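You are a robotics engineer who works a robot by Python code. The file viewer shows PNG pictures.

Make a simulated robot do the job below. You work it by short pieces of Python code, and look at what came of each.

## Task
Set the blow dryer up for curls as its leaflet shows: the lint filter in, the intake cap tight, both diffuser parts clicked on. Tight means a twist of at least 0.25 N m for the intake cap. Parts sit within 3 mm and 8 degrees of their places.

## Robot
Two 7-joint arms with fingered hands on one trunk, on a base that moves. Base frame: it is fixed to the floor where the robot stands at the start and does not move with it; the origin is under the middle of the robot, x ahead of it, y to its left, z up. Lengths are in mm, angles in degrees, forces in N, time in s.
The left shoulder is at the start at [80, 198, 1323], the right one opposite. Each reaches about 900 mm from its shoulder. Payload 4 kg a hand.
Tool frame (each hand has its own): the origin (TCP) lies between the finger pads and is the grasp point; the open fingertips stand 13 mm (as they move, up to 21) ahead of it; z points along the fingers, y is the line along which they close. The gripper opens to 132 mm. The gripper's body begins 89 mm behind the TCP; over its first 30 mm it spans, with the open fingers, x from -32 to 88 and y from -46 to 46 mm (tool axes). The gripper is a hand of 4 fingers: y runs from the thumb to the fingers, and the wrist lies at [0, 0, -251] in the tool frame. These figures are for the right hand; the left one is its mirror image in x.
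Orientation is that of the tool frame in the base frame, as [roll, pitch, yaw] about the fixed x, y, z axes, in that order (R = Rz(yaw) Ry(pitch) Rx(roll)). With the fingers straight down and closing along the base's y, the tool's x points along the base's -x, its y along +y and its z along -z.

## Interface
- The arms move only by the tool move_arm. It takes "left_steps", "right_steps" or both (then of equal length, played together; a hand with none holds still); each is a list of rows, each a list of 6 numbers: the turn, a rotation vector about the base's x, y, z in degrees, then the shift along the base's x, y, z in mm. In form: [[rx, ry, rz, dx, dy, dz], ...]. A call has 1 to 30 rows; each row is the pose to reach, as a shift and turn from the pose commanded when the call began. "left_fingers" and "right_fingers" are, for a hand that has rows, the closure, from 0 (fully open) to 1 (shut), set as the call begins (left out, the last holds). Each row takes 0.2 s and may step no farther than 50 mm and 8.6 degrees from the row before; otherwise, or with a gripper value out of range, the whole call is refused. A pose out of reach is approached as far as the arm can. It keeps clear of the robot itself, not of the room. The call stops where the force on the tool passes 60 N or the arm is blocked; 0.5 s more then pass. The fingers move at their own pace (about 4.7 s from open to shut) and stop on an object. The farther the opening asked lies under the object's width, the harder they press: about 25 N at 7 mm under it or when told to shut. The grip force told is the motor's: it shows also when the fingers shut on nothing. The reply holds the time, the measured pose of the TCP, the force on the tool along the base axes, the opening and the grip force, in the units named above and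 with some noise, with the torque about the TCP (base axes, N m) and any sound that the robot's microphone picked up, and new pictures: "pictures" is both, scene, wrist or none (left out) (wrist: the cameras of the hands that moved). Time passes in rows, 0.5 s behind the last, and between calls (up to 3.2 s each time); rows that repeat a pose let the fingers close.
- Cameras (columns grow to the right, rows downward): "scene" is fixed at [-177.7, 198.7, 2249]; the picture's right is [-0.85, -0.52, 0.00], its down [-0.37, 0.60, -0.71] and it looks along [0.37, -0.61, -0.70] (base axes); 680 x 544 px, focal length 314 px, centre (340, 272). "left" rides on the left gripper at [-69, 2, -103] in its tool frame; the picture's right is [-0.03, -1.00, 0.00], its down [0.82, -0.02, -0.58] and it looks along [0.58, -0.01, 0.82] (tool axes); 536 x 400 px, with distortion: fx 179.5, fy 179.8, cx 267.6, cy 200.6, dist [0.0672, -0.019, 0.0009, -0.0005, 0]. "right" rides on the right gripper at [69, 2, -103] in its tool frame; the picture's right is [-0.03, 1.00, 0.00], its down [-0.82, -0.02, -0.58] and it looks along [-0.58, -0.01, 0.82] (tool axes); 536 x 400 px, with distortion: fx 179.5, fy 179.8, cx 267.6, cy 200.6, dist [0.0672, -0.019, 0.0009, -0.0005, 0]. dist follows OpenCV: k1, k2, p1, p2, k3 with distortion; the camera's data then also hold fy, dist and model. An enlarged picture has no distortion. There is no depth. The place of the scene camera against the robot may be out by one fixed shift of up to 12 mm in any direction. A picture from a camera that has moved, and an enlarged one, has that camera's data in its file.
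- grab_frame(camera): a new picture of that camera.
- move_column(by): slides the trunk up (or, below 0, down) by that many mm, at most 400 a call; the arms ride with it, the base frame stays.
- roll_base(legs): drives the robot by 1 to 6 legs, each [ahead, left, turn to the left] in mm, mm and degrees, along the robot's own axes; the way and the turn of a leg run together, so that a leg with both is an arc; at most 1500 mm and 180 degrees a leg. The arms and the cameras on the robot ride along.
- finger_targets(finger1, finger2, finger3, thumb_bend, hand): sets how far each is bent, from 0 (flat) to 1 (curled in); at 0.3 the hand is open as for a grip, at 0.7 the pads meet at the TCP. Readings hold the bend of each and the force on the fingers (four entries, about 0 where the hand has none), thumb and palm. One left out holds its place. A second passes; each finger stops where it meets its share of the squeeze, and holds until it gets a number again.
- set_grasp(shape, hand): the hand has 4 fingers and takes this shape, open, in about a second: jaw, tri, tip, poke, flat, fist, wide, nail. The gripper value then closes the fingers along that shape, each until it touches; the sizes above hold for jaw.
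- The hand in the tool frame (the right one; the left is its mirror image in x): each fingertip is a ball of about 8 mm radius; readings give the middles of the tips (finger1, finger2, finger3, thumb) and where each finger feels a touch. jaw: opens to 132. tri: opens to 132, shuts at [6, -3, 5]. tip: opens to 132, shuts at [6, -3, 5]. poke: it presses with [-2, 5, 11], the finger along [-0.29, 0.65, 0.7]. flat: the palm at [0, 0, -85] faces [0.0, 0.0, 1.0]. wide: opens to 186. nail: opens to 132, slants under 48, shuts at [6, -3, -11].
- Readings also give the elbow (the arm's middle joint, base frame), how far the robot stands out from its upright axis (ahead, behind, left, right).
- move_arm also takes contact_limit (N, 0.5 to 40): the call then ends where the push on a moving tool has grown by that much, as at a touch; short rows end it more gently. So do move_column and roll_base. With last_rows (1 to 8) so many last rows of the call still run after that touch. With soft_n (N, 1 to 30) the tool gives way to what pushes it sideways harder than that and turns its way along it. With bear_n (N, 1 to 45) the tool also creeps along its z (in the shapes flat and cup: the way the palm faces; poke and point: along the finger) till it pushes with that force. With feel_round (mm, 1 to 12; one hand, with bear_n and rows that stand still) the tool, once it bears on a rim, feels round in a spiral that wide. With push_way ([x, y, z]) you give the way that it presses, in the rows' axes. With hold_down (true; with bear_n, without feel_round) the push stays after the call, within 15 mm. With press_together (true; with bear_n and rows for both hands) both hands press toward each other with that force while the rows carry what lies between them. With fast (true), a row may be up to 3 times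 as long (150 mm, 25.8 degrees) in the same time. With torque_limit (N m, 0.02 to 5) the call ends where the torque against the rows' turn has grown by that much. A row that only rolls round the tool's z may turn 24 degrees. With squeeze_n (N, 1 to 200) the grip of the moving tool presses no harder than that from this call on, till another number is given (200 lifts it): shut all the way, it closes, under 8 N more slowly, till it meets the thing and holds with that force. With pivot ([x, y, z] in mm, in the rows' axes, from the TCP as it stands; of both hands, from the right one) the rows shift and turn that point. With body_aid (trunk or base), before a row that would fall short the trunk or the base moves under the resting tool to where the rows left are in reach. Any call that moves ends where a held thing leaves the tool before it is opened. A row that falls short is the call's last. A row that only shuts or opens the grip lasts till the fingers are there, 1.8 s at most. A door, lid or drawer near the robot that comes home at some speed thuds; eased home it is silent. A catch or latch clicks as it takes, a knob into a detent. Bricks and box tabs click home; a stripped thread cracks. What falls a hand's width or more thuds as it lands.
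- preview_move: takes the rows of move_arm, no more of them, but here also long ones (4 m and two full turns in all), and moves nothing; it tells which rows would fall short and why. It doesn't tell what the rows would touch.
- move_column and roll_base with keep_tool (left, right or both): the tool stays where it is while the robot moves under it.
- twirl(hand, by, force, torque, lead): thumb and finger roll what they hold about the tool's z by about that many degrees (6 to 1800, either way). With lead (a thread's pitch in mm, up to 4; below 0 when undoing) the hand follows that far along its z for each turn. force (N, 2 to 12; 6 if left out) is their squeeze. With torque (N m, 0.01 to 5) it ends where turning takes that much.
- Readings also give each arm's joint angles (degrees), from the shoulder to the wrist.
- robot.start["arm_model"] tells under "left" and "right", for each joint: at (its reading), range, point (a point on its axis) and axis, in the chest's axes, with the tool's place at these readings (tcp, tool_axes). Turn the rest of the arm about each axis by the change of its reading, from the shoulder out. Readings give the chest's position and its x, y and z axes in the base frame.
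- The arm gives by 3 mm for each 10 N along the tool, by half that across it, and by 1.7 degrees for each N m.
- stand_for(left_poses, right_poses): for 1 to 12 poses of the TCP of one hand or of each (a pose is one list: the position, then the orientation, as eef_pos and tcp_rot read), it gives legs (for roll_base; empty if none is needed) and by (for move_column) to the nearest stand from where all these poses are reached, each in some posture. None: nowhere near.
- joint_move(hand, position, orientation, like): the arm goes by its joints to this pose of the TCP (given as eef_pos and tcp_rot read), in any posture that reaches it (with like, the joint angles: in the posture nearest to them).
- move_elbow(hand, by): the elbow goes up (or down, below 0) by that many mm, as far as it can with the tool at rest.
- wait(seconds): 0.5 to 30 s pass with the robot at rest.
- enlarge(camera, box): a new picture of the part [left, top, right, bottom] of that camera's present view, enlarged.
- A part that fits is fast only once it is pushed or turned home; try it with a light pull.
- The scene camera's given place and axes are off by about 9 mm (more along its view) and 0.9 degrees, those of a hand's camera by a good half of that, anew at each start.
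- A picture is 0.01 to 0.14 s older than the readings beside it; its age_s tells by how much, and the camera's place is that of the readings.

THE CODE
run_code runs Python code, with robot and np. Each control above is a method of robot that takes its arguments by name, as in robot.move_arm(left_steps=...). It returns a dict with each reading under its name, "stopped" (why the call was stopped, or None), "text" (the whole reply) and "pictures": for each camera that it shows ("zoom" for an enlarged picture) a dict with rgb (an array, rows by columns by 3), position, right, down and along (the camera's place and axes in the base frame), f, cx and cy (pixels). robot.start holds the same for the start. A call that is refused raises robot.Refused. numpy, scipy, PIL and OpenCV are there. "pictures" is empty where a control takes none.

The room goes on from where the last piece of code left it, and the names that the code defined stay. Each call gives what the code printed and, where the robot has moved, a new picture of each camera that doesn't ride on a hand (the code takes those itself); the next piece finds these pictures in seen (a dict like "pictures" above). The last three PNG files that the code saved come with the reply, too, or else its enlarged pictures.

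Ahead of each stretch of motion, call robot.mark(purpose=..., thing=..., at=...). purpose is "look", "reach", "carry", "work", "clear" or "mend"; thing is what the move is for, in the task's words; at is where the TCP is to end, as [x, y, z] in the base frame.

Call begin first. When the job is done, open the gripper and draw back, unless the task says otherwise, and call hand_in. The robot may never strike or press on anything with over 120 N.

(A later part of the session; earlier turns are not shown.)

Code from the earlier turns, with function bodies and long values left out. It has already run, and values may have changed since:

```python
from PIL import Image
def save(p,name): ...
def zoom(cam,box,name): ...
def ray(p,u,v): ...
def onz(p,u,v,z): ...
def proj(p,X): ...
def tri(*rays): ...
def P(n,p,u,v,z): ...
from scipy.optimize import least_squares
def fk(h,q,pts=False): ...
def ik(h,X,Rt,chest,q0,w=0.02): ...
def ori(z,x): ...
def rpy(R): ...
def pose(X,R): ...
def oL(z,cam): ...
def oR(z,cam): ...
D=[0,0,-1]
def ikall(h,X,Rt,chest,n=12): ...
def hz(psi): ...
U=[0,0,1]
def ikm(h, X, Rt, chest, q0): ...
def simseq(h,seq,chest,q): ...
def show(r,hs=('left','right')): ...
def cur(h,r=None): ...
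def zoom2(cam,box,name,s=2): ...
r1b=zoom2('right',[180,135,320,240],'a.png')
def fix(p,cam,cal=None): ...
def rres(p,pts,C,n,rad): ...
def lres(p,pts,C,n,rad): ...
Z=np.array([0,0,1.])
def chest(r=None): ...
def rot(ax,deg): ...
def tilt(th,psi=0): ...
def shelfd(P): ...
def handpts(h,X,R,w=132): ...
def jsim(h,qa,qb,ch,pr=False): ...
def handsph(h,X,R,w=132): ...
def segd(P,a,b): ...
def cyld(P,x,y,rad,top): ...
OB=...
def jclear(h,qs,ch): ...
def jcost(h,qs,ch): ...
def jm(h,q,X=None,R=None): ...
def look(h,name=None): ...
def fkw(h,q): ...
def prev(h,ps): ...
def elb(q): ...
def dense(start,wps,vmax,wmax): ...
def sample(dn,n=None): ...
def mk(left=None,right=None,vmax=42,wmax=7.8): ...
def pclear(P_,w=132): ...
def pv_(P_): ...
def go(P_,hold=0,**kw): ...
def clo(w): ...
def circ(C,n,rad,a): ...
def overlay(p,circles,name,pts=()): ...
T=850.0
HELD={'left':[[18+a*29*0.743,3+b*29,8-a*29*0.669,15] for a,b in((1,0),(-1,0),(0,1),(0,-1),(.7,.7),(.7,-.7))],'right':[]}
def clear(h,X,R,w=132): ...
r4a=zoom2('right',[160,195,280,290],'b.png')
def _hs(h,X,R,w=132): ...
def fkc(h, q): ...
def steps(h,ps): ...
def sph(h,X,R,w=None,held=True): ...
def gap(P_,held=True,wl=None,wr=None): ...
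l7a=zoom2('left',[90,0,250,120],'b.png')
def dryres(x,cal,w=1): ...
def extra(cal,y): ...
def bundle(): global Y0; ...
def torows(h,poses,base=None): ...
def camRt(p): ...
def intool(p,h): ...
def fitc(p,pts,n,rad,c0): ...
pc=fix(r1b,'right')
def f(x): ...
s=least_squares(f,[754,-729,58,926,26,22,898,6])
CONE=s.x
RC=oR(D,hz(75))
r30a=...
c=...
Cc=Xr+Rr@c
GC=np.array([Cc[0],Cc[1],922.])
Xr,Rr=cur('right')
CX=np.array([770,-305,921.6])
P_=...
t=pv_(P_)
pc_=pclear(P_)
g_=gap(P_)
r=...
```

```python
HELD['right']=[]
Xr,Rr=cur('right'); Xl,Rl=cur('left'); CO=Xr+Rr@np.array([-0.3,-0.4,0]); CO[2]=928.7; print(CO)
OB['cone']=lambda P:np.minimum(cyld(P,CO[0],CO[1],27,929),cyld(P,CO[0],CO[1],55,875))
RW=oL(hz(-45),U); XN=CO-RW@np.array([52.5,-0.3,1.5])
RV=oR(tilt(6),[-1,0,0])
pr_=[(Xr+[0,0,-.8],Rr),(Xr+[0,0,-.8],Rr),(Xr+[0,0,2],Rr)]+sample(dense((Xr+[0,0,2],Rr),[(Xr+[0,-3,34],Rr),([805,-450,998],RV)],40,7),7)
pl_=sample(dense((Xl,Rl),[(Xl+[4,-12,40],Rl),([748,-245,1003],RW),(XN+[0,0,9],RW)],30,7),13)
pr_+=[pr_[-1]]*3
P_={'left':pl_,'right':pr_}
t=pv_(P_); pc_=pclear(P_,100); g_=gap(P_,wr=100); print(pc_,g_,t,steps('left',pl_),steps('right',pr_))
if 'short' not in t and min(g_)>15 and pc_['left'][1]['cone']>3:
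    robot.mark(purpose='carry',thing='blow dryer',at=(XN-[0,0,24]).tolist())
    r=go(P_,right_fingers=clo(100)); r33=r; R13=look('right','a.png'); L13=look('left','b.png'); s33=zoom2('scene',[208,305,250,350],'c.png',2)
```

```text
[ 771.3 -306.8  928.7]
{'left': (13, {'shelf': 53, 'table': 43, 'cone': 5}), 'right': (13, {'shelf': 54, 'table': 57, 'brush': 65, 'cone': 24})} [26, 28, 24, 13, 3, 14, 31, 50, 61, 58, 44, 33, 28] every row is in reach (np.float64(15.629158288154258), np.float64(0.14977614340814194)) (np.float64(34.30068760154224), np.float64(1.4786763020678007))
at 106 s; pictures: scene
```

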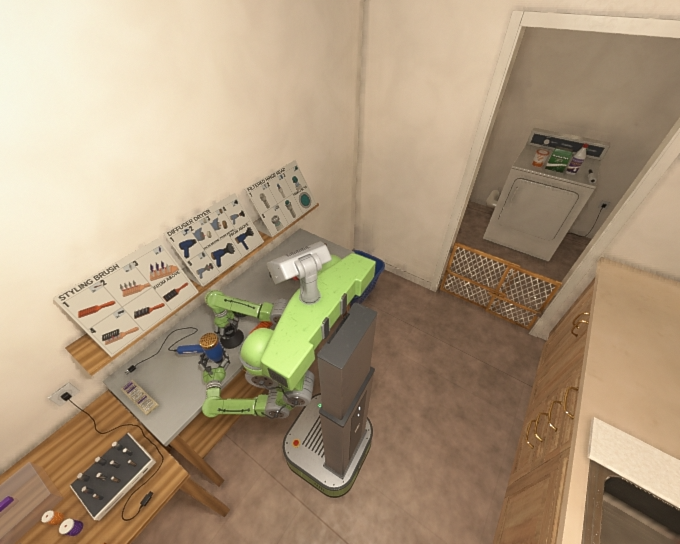

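```python
pr_=[(Xr+[0,0,-.8],Rr),(Xr+[0,0,-.8],Rr),(Xr+[0,0,2],Rr)]+sample(dense((Xr+[0,0,2],Rr),[(Xr+[0,-3,34],Rr),([805,-458,998],RV)],40,7),8)
pl_=[(Xl+[0,0,z],Rl) for z in (3,9,17,25)]+sample(dense((Xl+[0,0,25],Rl),[(Xl+[4,-12,48],Rl),([748,-245,1003],RW),(XN+[0,0,10],RW)],30,7),10)
pr_+=[pr_[-1]]*3
P_={'left':pl_,'right':pr_}
t=pv_(P_); pc_=pclear(P_,100); g_=gap(P_,wr=100); print(pc_,g_,t,steps('left',pl_),steps('right',pr_))
if 'short' not in t and min(g_)>15 and pc_['left'][1]['cone']>3:
    robot.mark(purpose='carry',thing='blow dryer',at=(XN-[0,0,24]).tolist())
    r=go(P_,right_fingers=clo(100)); r33=r; R13=look('right','a.png'); L13=look('left','b.png'); s33=zoom2('scene',[208,305,250,350],'c.png',2)
```

```text
{'left': (14, {'shelf': 53, 'table': 38, 'cone': 6}), 'right': (14, {'shelf': 54, 'table': 57, 'brush': 65, 'cone': 24})} [25, 27, 29, 27, 27, 43, 54, 65, 76, 80, 73, 55, 42, 35] every row is in reach (np.float64(18.903936382908544), np.float64(0.19277973548493657)) (np.float64(30.194324447464716), np.float64(1.2409844963626464))
t 110.4 stopped: None
left pos [770.6, -304.4, 990.7] rot [-136.7, 89.7, 178.6] F [-0.2, 0.1, -3.7] T [-0.03, 0.13, 0.0] w 62.3 g 24.8
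   q [-1.7, -33.5, 56.5, 64.5, 105.8, -50.9, 10.1] ff [22.5, 23.2, 23.2, 0.1, 22.5, 0.0] tips [[-18.0, 42.3, 4.8], [18.0, 34.4, 4.6], [17.1, -34.8, 5.0], [-18.8, -43.3, 5.0]]
right pos [804.0, -456.9, 1000.4] rot [-179.9, 5.8, -179.7] F [-0.7, 1.4, 0.3] T [-0.01, 0.01, 0.0] w 99.2 g 0.0
   q [-6.3, 12.9, 60.1, 44.1, 57.0, -145.0, -26.2] ff [0.0, 0.0, 0.1, 0.0, 0.0, 0.1] tips [[17.4, 58.3, 5.0], [-18.0, 57.5, 5.2], [-18.6, -58.1, 6.2], [18.7, -57.9, 5.1]]
  * left_touch [[-17.7, 36.9, 5.0], [16.5, 29.2, 4.8], [16.3, -29.1, 5.3], [-18.4, -38.2, 5.0]]
  * left joints allow a turn about the tool's z of [190.0, -180.0]
  * right joints allow a turn about the tool's z of [210.0, -160.0]
at 110 s; pictures: scene, a.png, b.png, c.png
```

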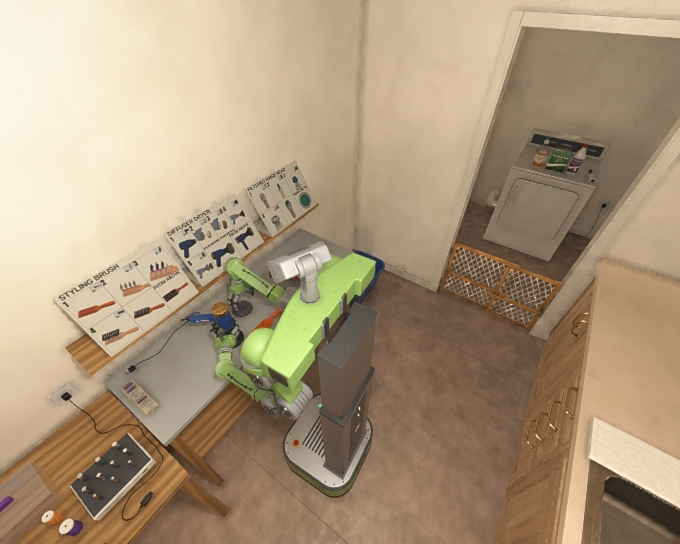

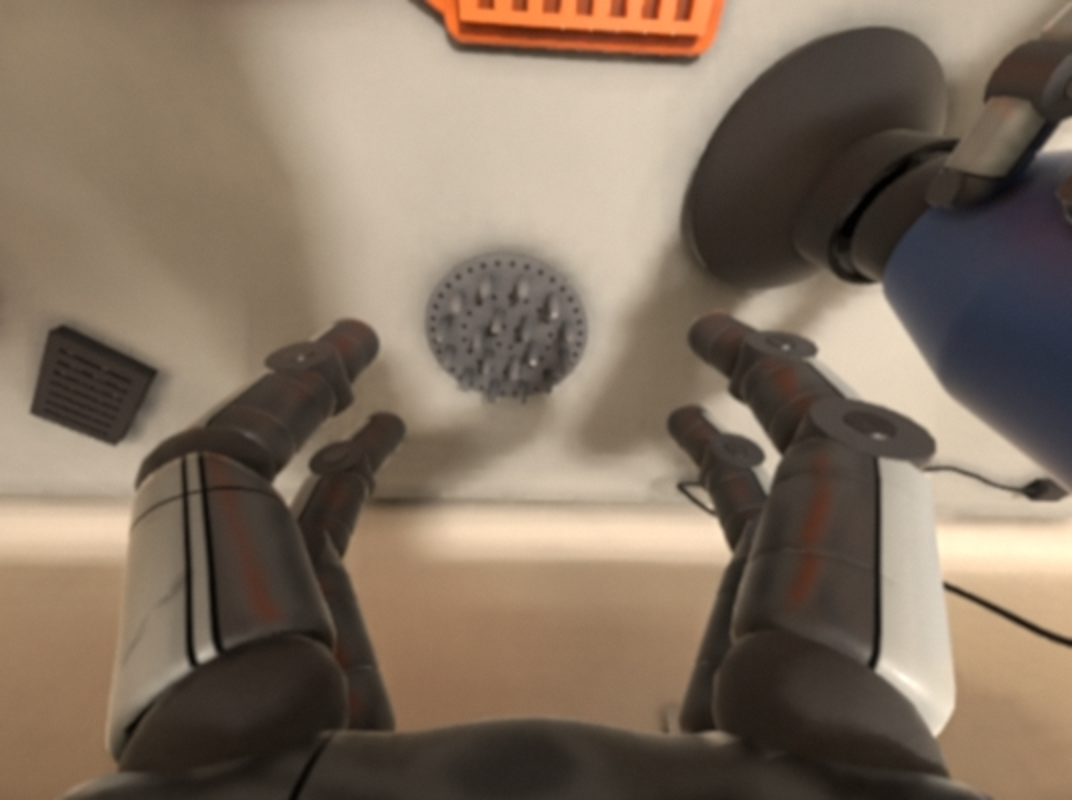

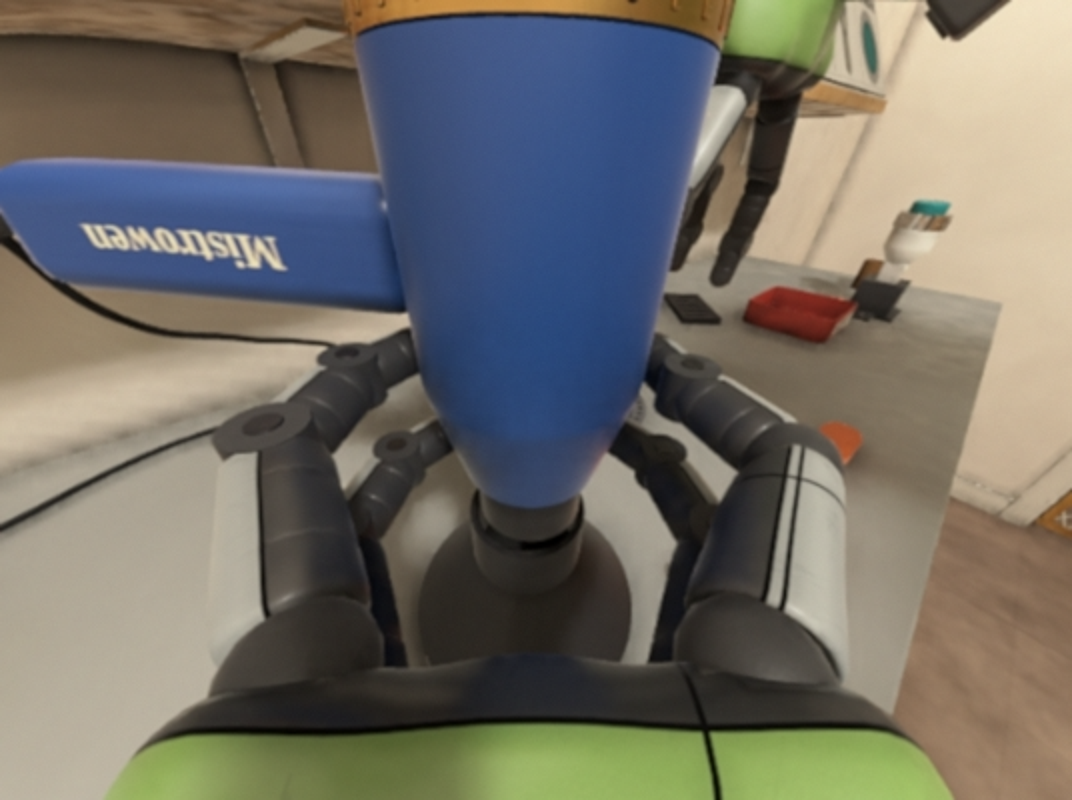

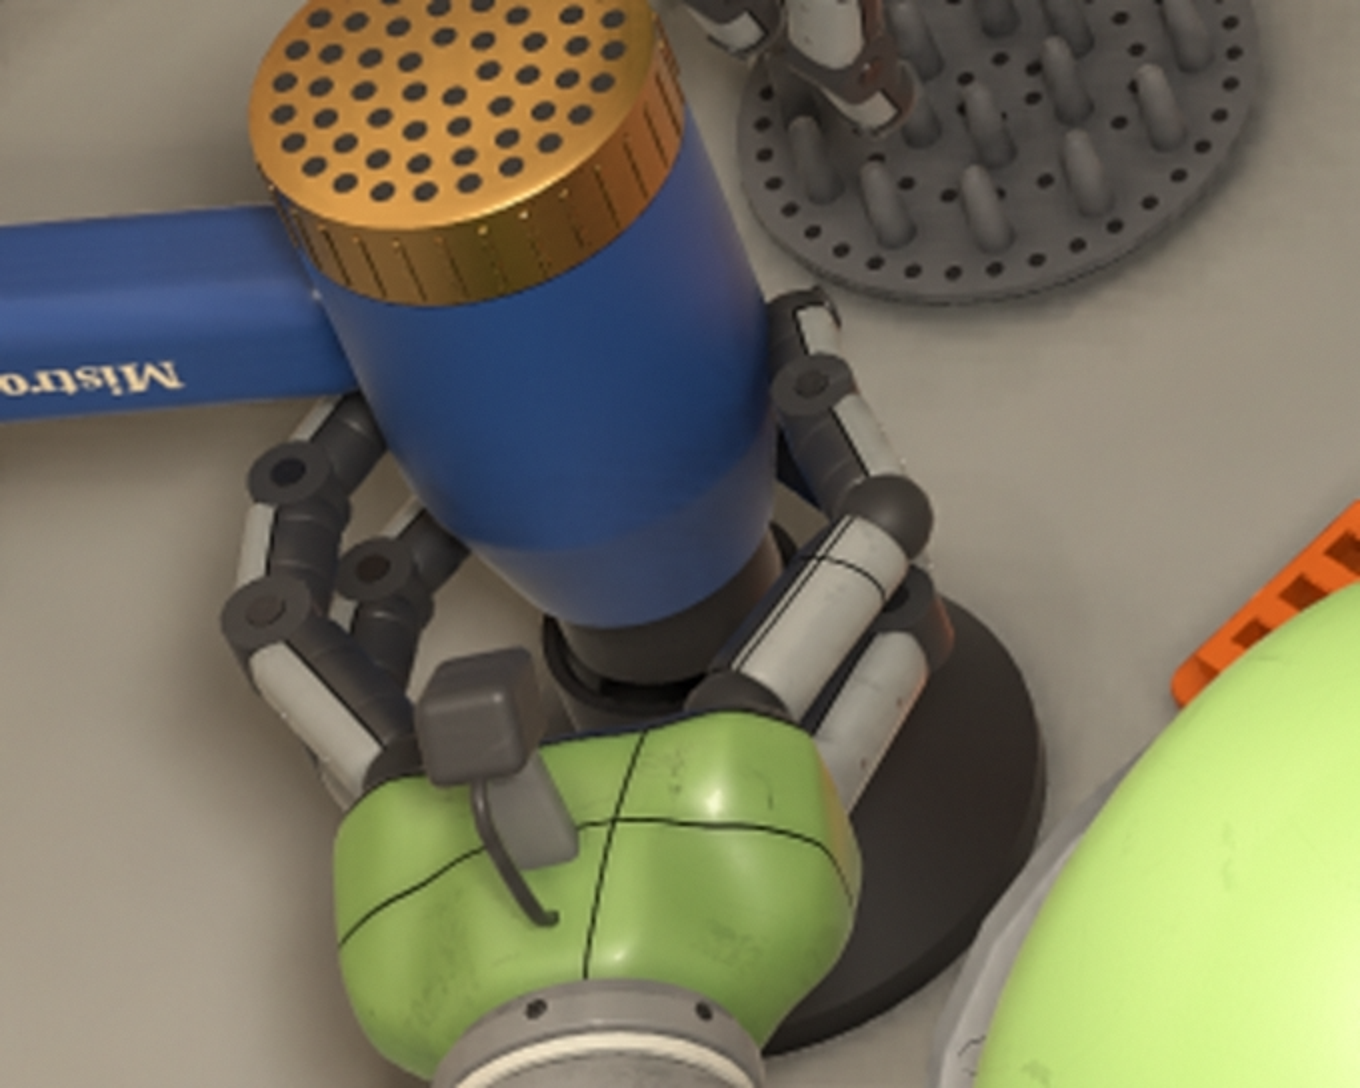

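```python
def bright(p,name,g=0.55):
    a=(np.asarray(p['rgb'])/255.)**g*255; Image.fromarray(a.astype(np.uint8)).save(name)
r33a=zoom2('right',[385,55,505,150],None); bright(r33a,'a.png')
l33a=zoom2('left',[215,230,315,305],None); bright(l33a,'b.png')
r33b=zoom2('right',[193,118,313,208],'c.png')
```

```text
at 110 s; pictures: a.png, b.png, c.png
```

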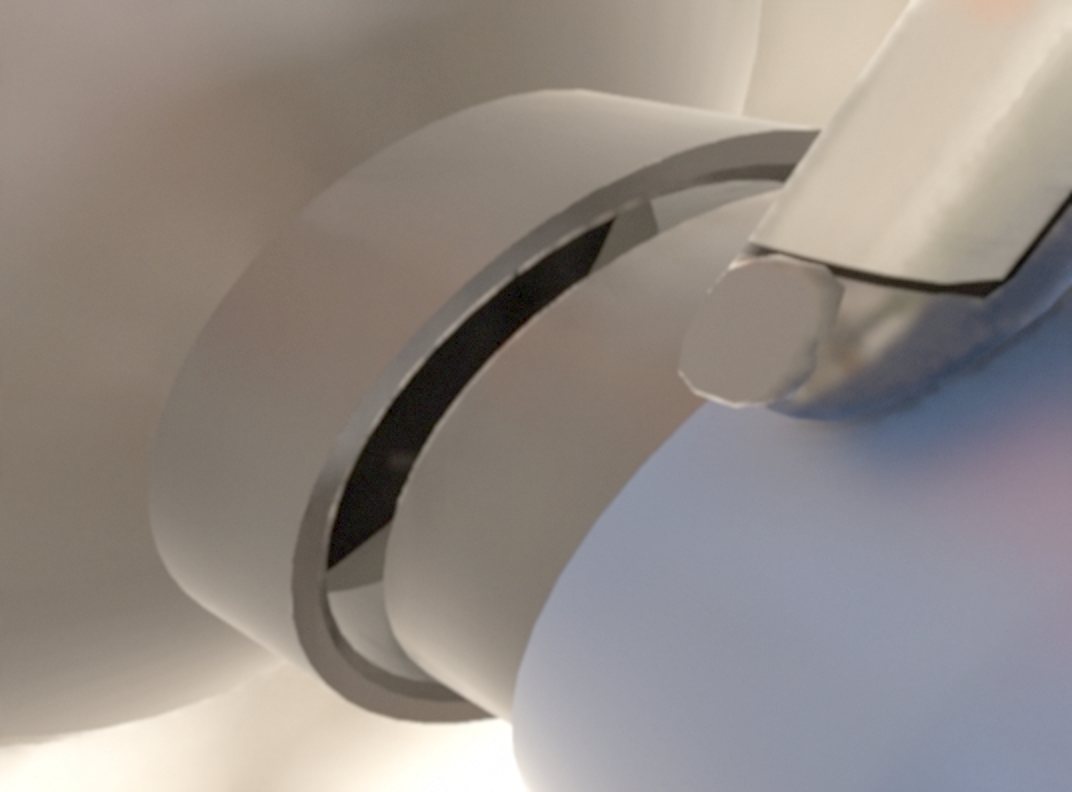

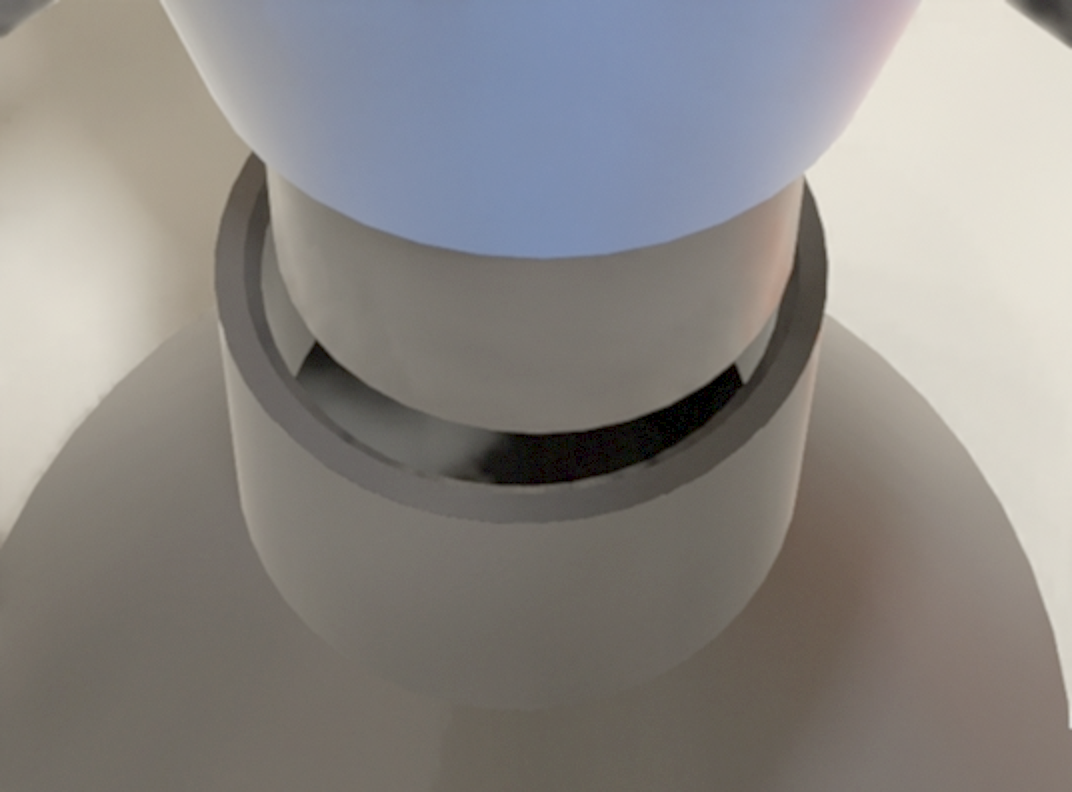

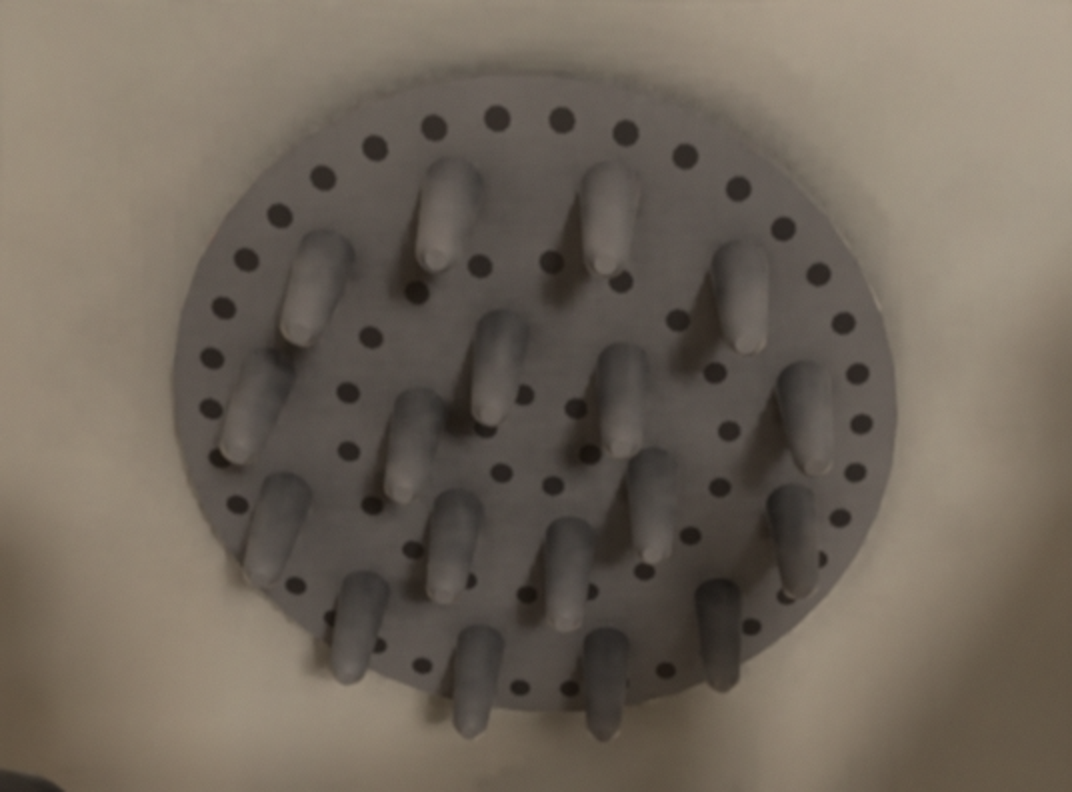

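```python
pr=fix(r33a,'right'); pl=fix(l33a,'left')
def f(x):
    A=x[0:3];B=x[3:6];d=x[6:9];ro,rn=x[9:11]   # collar top per camera; d = collar - nozzle end
    res=rres(pr,[(815,129),(700,146),(600,188),(500,255),(400,355),(325,470),(292,590),(320,675),(380,715),(480,719)],A,Z,ro)+rres(pr,[(770,192),(660,232),(550,303),(450,408),(400,500),(384,580),(395,640)],A-d,Z,rn)
    res+=rres(pl,[(245,165),(215,270),(240,375),(310,455),(410,505),(520,522),(640,504),(740,447),(805,365),(828,270),(808,182)],B,Z,ro)+rres(pl,[(277,260),(317,342),(410,407),(535,433),(650,412),(735,362),(785,290)],B-d,Z,rn)
    return np.r_[res,(A-CO)*.1,(B-CO)*.1]
s=least_squares(f,np.r_[CO,CO,0,0,-9,27.3,22.3]); print(s.x,np.std(s.fun)); dn_=s.x[6:9]
p=fix(r33b,'right'); p4=fix(r4a,'right'); p7=fix(l7a,'left')
tips33=[(434,258),(603,262),(750,341),(818,462),(797,587),(722,680),(603,730),(470,727),(346,672),(260,574),(236,452),(297,333)]
holes33=[(497,118),(562,120),(738,188),(843,323),(855,472),(752,627),(570,689),(422,665),(296,586),(211,408),(246,260),(375,148)]
holes4=[(583,115),(687,181),(734,309),(702,474),(634,581),(481,692),(315,711),(229,668)]
holes7=[(363,41),(340,121),(343,243),(370,386),(415,518),(467,618),(517,680)]
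def f(x):
    cx,cy,zt,rh,ro,rp,hp,ph=x; C=np.array([cx,cy,zt])
    res=rres(p,holes33,C,Z,rh)+rres(p4,holes4,C,Z,rh)+[.5*v for v in rres(p7,holes7,C,Z,rh)]+rres(p,[(173,385),(530,74),(898,410),(540,712),(290,152),(790,172)],C,Z,ro)
    for k,(u,v) in enumerate(tips33):
        a=np.radians(ph-30*k); o,d=ray(p,u,v); res+=list(np.cross(C+[rp*np.cos(a),rp*np.sin(a),hp]-o,d))
    return res
s=least_squares(f,[865,-480,858,53,60,44,28,195]); print(s.x,np.std(s.fun)); PLT=s.x
```

```text
[ 771.6 -304.4  931.3  773.7 -306.1  929.5    1.3    0.3   -5.9   27.1
   22.7] 0.10445218536074155
[ 863.8 -478.2  861.3   54.    60.4   45.2   24.   192.4] 0.5278830207805912
at 110 s; pictures: none, as the robot has not moved
```

```python
Xl,Rl=cur('left')
robot.mark(purpose='work',thing='diffuser cone',at=(Xl+[1.3,.3,-32]).tolist())
r=robot.move_arm(left_steps=[[0,0,0,1.3,0.3,-z] for z in (2,5,8,12,16,20,23,26,28.5,31,33,35,37)],contact_limit=25); show(r,('left',)); r34=r
print([l for l in r['text'].split('\n') if 'sound' in l or 'click' in l])
r34a=zoom2('right',[385,55,505,150],None); bright(r34a,'a.png')
l34a=zoom2('left',[215,220,315,295],None); bright(l34a,'b.png')
```

```text
t 113.4 stopped: None
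left pos [771.8, -304.9, 957.0] rot [60.3, 89.8, 15.4] F [-2.5, -0.2, 4.3] T [0.02, -0.07, 0.03] w 62.3 g 25.1
   q [-1.6, -28.4, 50.1, 61.2, 111.2, -51.5, 2.9] ff [22.6, 21.0, 22.4, 0.0, 23.0, 0.0] tips [[-18.0, 42.3, 4.8], [17.8, 31.6, 5.4], [17.1, -34.8, 5.0], [-18.4, -43.6, 4.4]]
  * left_touch [[-18.1, 37.0, 4.7], [17.3, 28.9, 5.6], [17.5, -30.7, 5.0], [-19.1, -38.4, 5.9]]
  * left joints allow a turn about the tool's z of [180.0, -190.0]
  * heard snap
[]
at 113 s; pictures: scene, a.png, b.png
```

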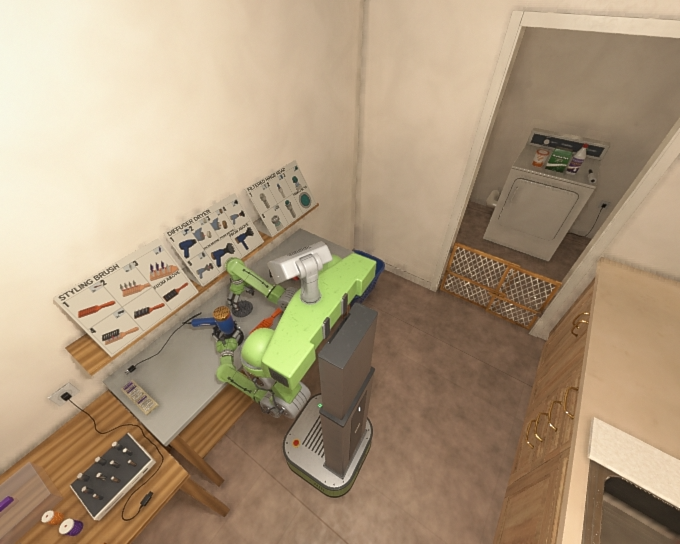

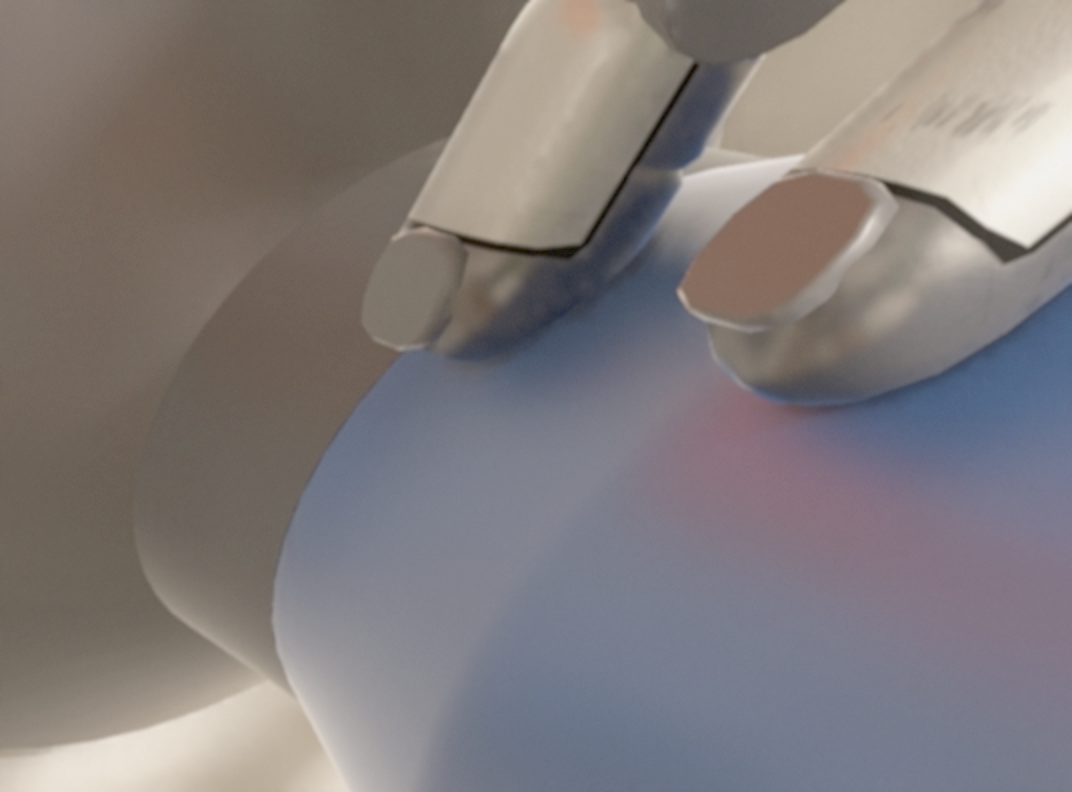

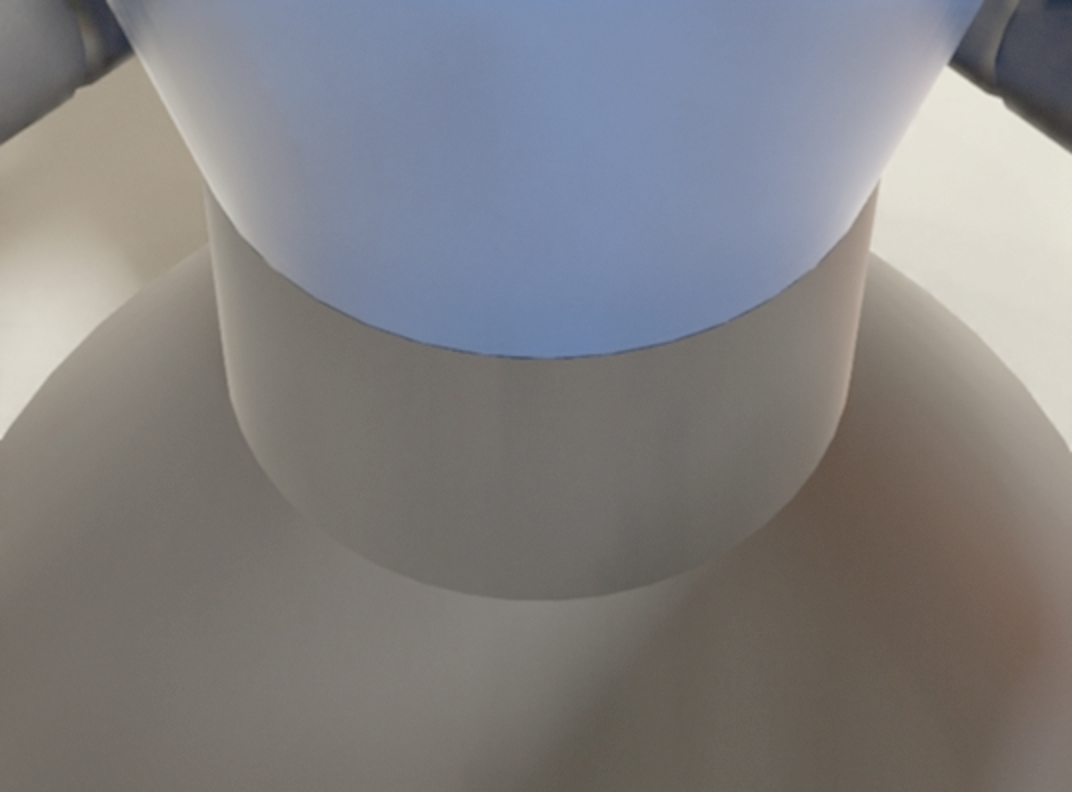

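```python
OB.pop('cone'); HELD['left']+=[[96,49*np.cos(a),1.5+49*np.sin(a),12] for a in np.arange(0,6.28,.52)]+[[70,0,1.5,38]]
OB['plate']=lambda P:np.minimum(cyld(P,PLT[0],PLT[1],61,862),cyld(P,PLT[0],PLT[1],44,888))
Xr,Rr=cur('right'); Xl,Rl=cur('left')
RU=oL(hz(35),D); XU=np.array([740,-150,975.])
RG=oR(tilt(10,12.4),hz(192.4)); GP=np.array([PLT[0],PLT[1],PLT[2]+13])-RG[:,2]*5
wl=[(Xl+[-2,4,35],Rl),([750,-240,1012],oL([.55,-.5,-.67],[0.1,-.7,.7])),([745,-190,1015],oL(tilt(32,0),[0,-1,0])),([740,-160,1005],oL([.65,.45,-.6],[0,-.7,-.7])),(XU,RU)]
wr=[(GP-RG[:,2]*70,RG),(GP-RG[:,2]*30,RG),(GP,RG)]
P_=mk(left=wl,right=wr,wmax=7.8)
t=pv_(P_); pc_=pclear(P_); g_=gap(P_); print(pc_,g_,t)
print([round(clear('left',*p)['table']) for p in P_['left']],[round(clear('right',*p)['plate']) for p in P_['right']])
RPl=rot(Z,25)@RG; print(prev('right',[(GP,RG),([760,-400,1000],RG),([740,-150,1125],RPl),([740,-150,1090],RPl)]))
```

```text
{'left': (26, {'shelf': 22, 'table': 8, 'brush': 43}), 'right': (26, {'shelf': 22, 'plate': 0, 'table': 12})} [38, 52, 63, 69, 70, 69, 69, 71, 76, 84, 91, 99, 110, 117, 126, 134, 141, 141, 137, 133, 128, 125, 123, 123, 124, 125] every row is in reach
[18, 39, 39, 38, 39, 41, 44, 50, 57, 65, 75, 87, 99, 112, 99, 85, 72, 59, 48, 38, 29, 22, 16, 11, 9, 8] [100, 98, 95, 93, 90, 86, 82, 78, 73, 68, 63, 58, 53, 47, 41, 35, 30, 24, 19, 15, 11, 9, 7, 7, 3, 0]
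every row is in reach
at 113 s; pictures: scene
```

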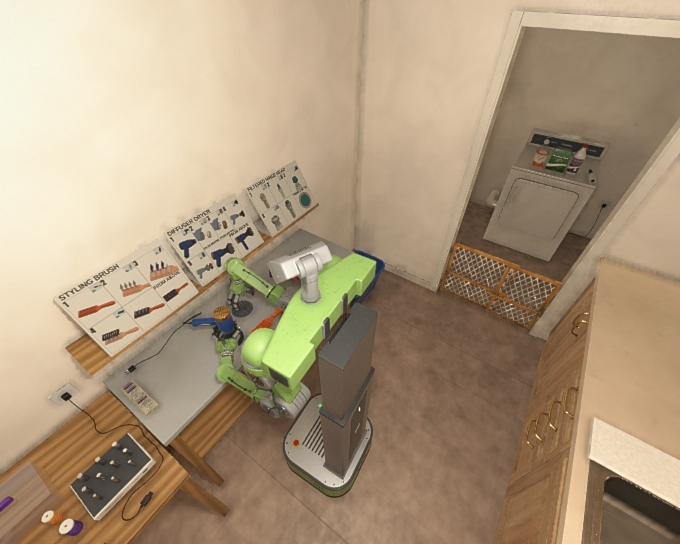

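```python
XU=np.array([740,-150,976.])
wl=[(Xl+[-4,5,33],Rl),([735,-240,1003],oL([.5,-.5,-.7],[0.1,-.7,.7])),([728,-190,995],oL(tilt(25,0),[0,-1,0])),([733,-160,1000],oL([.6,.45,-.65],[0,-.7,-.7])),(XU,RU)]
RG=oR(tilt(11,12.4),hz(192.4)); GP=np.array([PLT[0],PLT[1],PLT[2]+15])-RG[:,2]*5
wr=[(GP-RG[:,2]*70,RG),(GP+[-2,0,28],RG),(GP,RG)]
P_=mk(left=wl,right=wr,wmax=7.8)
t=pv_(P_); pc_=pclear(P_); g_=gap(P_); print(pc_,g_,t)
if 'short' not in t and pc_['left'][1]['shelf']>35:
    robot.mark(purpose='reach',thing='diffuser finger plate',at=GP.tolist())
    r=go(P_,right_fingers=clo(100)); r35=r; R14=look('right','a.png'); L14=look('left','b.png'); s35=zoom2('scene',[170,290,270,390],'c.png',2)
```

```text
{'left': (27, {'shelf': 40, 'table': 9, 'brush': 42}), 'right': (27, {'shelf': 27, 'plate': 2, 'table': 14})} [39, 55, 64, 70, 69, 67, 66, 68, 73, 80, 88, 98, 107, 116, 125, 133, 140, 140, 137, 133, 130, 127, 125, 123, 123, 124, 125] every row is in reach
t 119.4 stopped: None
left pos [740.4, -150.9, 973.4] rot [46.2, -89.9, 168.4] F [-0.3, 0.2, -5.0] T [0.05, 0.06, 0.0] w 62.3 g 25.5
   q [-34.9, -33.8, 57.2, 60.4, -69.1, -81.9, 30.3] ff [22.4, 22.1, 21.8, 0.1, 22.7, 0.0] tips [[-18.0, 42.3, 4.8], [17.6, 33.7, 5.0], [17.1, -34.8, 5.0], [-18.4, -42.5, 5.0]]
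right pos [865.2, -478.3, 878.4] rot [180.0, 11.0, -167.5] F [0.4, 0.6, -0.8] T [-0.01, -0.02, 0.0] w 99.2 g 0.0
   q [-2.3, 24.5, 30.0, 47.1, 37.7, -110.4, -63.6] ff [0.1, 0.0, 0.0, 0.0, 0.1, 0.0] tips [[17.4, 58.3, 5.0], [-18.0, 57.5, 5.2], [-18.6, -58.1, 6.2], [18.7, -57.9, 5.1]]
  * left_touch [[-17.4, 36.2, 4.5], [17.5, 28.4, 4.9], [17.0, -29.9, 4.7], [-17.9, -37.2, 5.0]]
  * left joints allow a turn about the tool's z of [220.0, -150.0]
  * right joints allow a turn about the tool's z of [240.0, -110.0]
at 119 s; pictures: scene, a.png, b.png, c.png
```

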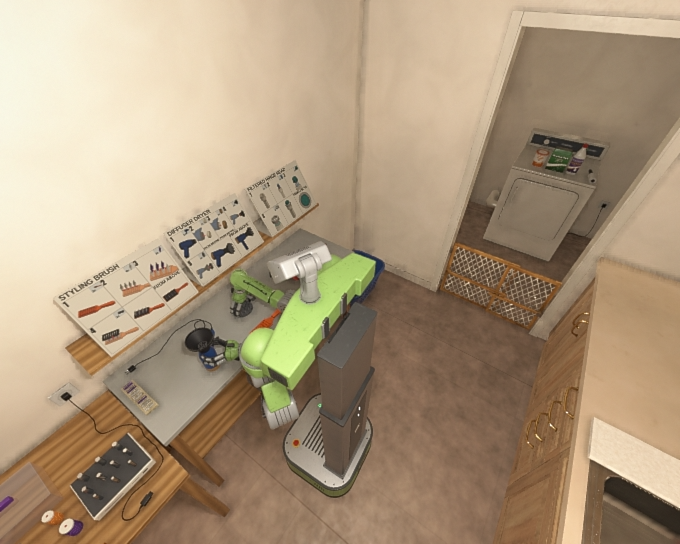

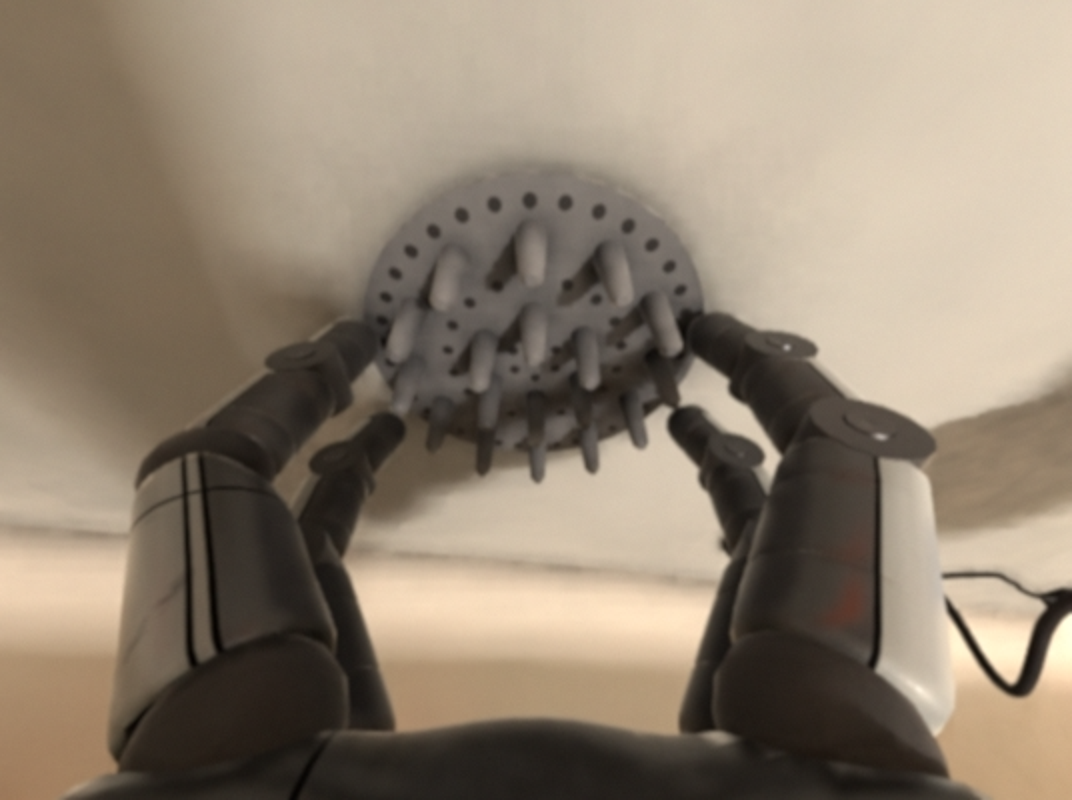

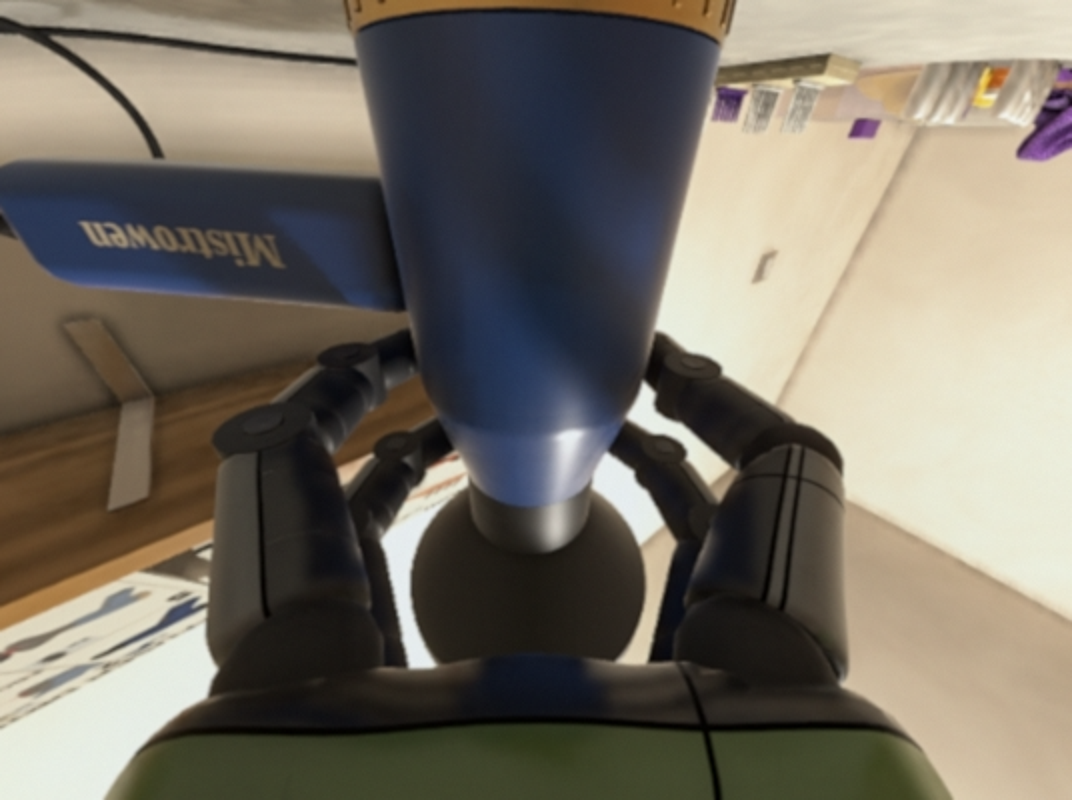

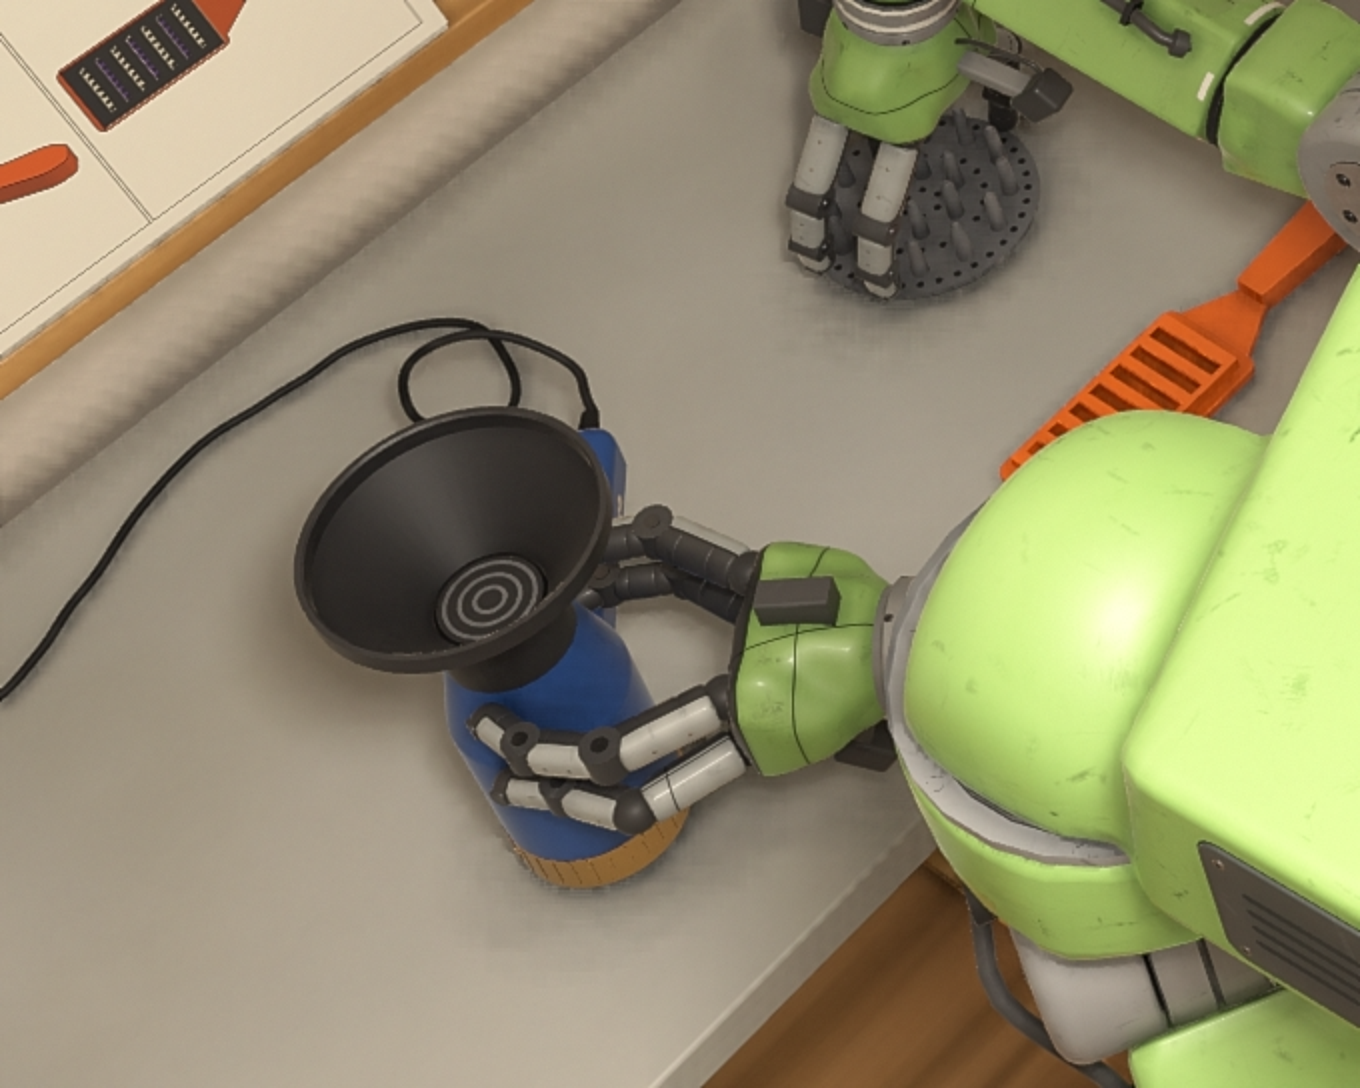

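```python
r=show(robot.move_arm(right_steps=[[0]*6]*5,right_fingers=clo(66),squeeze_n=200,left_steps=[[0,0,0,0,0,-z] for z in (2,4,5.5,6.5,7)])); r36=r
r36a=zoom2('right',[160,75,380,245],'a.png')
```

```text
t 120.9 stopped: None
left pos [740.3, -149.6, 967.2] rot [48.4, -89.8, 166.4] F [0.2, 0.3, -1.3] T [0.07, 0.06, 0.02] w 62.3 g 25.1
   q [-34.7, -33.3, 56.3, 59.9, -69.5, -81.8, 31.2] ff [22.5, 22.3, 22.2, 0.1, 22.9, 0.0] tips [[-18.0, 42.3, 4.8], [17.6, 33.7, 5.0], [17.1, -34.8, 5.0], [-18.4, -42.5, 5.0]]
right pos [864.8, -478.2, 879.9] rot [180.0, 10.9, -167.5] F [-0.4, 0.7, 1.1] T [-0.07, 0.09, -0.01] w 56.8 g 7.0
   q [-2.4, 24.6, 30.0, 47.0, 37.7, -110.5, -63.5] ff [3.7, 9.7, 15.1, 0.0, 7.8, 0.0] tips [[17.7, 23.3, 3.8], [-18.4, 45.7, 4.9], [-18.2, -50.0, 4.2], [18.0, -30.7, 4.7]]
  * left_touch [[-17.3, 36.5, 5.1], [17.2, 29.5, 5.6], [17.5, -29.7, 5.4], [-17.8, -37.6, 4.1]]
  * right_touch [[22.1, 31.0, -4.8], [-18.1, 39.7, 4.9], [-17.1, -45.7, 4.8], [22.4, -38.5, -5.5]]
  * left joints allow a turn about the tool's z of [220.0, -150.0]
  * right joints allow a turn about the tool's z of [240.0, -110.0]
at 121 s; pictures: scene, a.png
```

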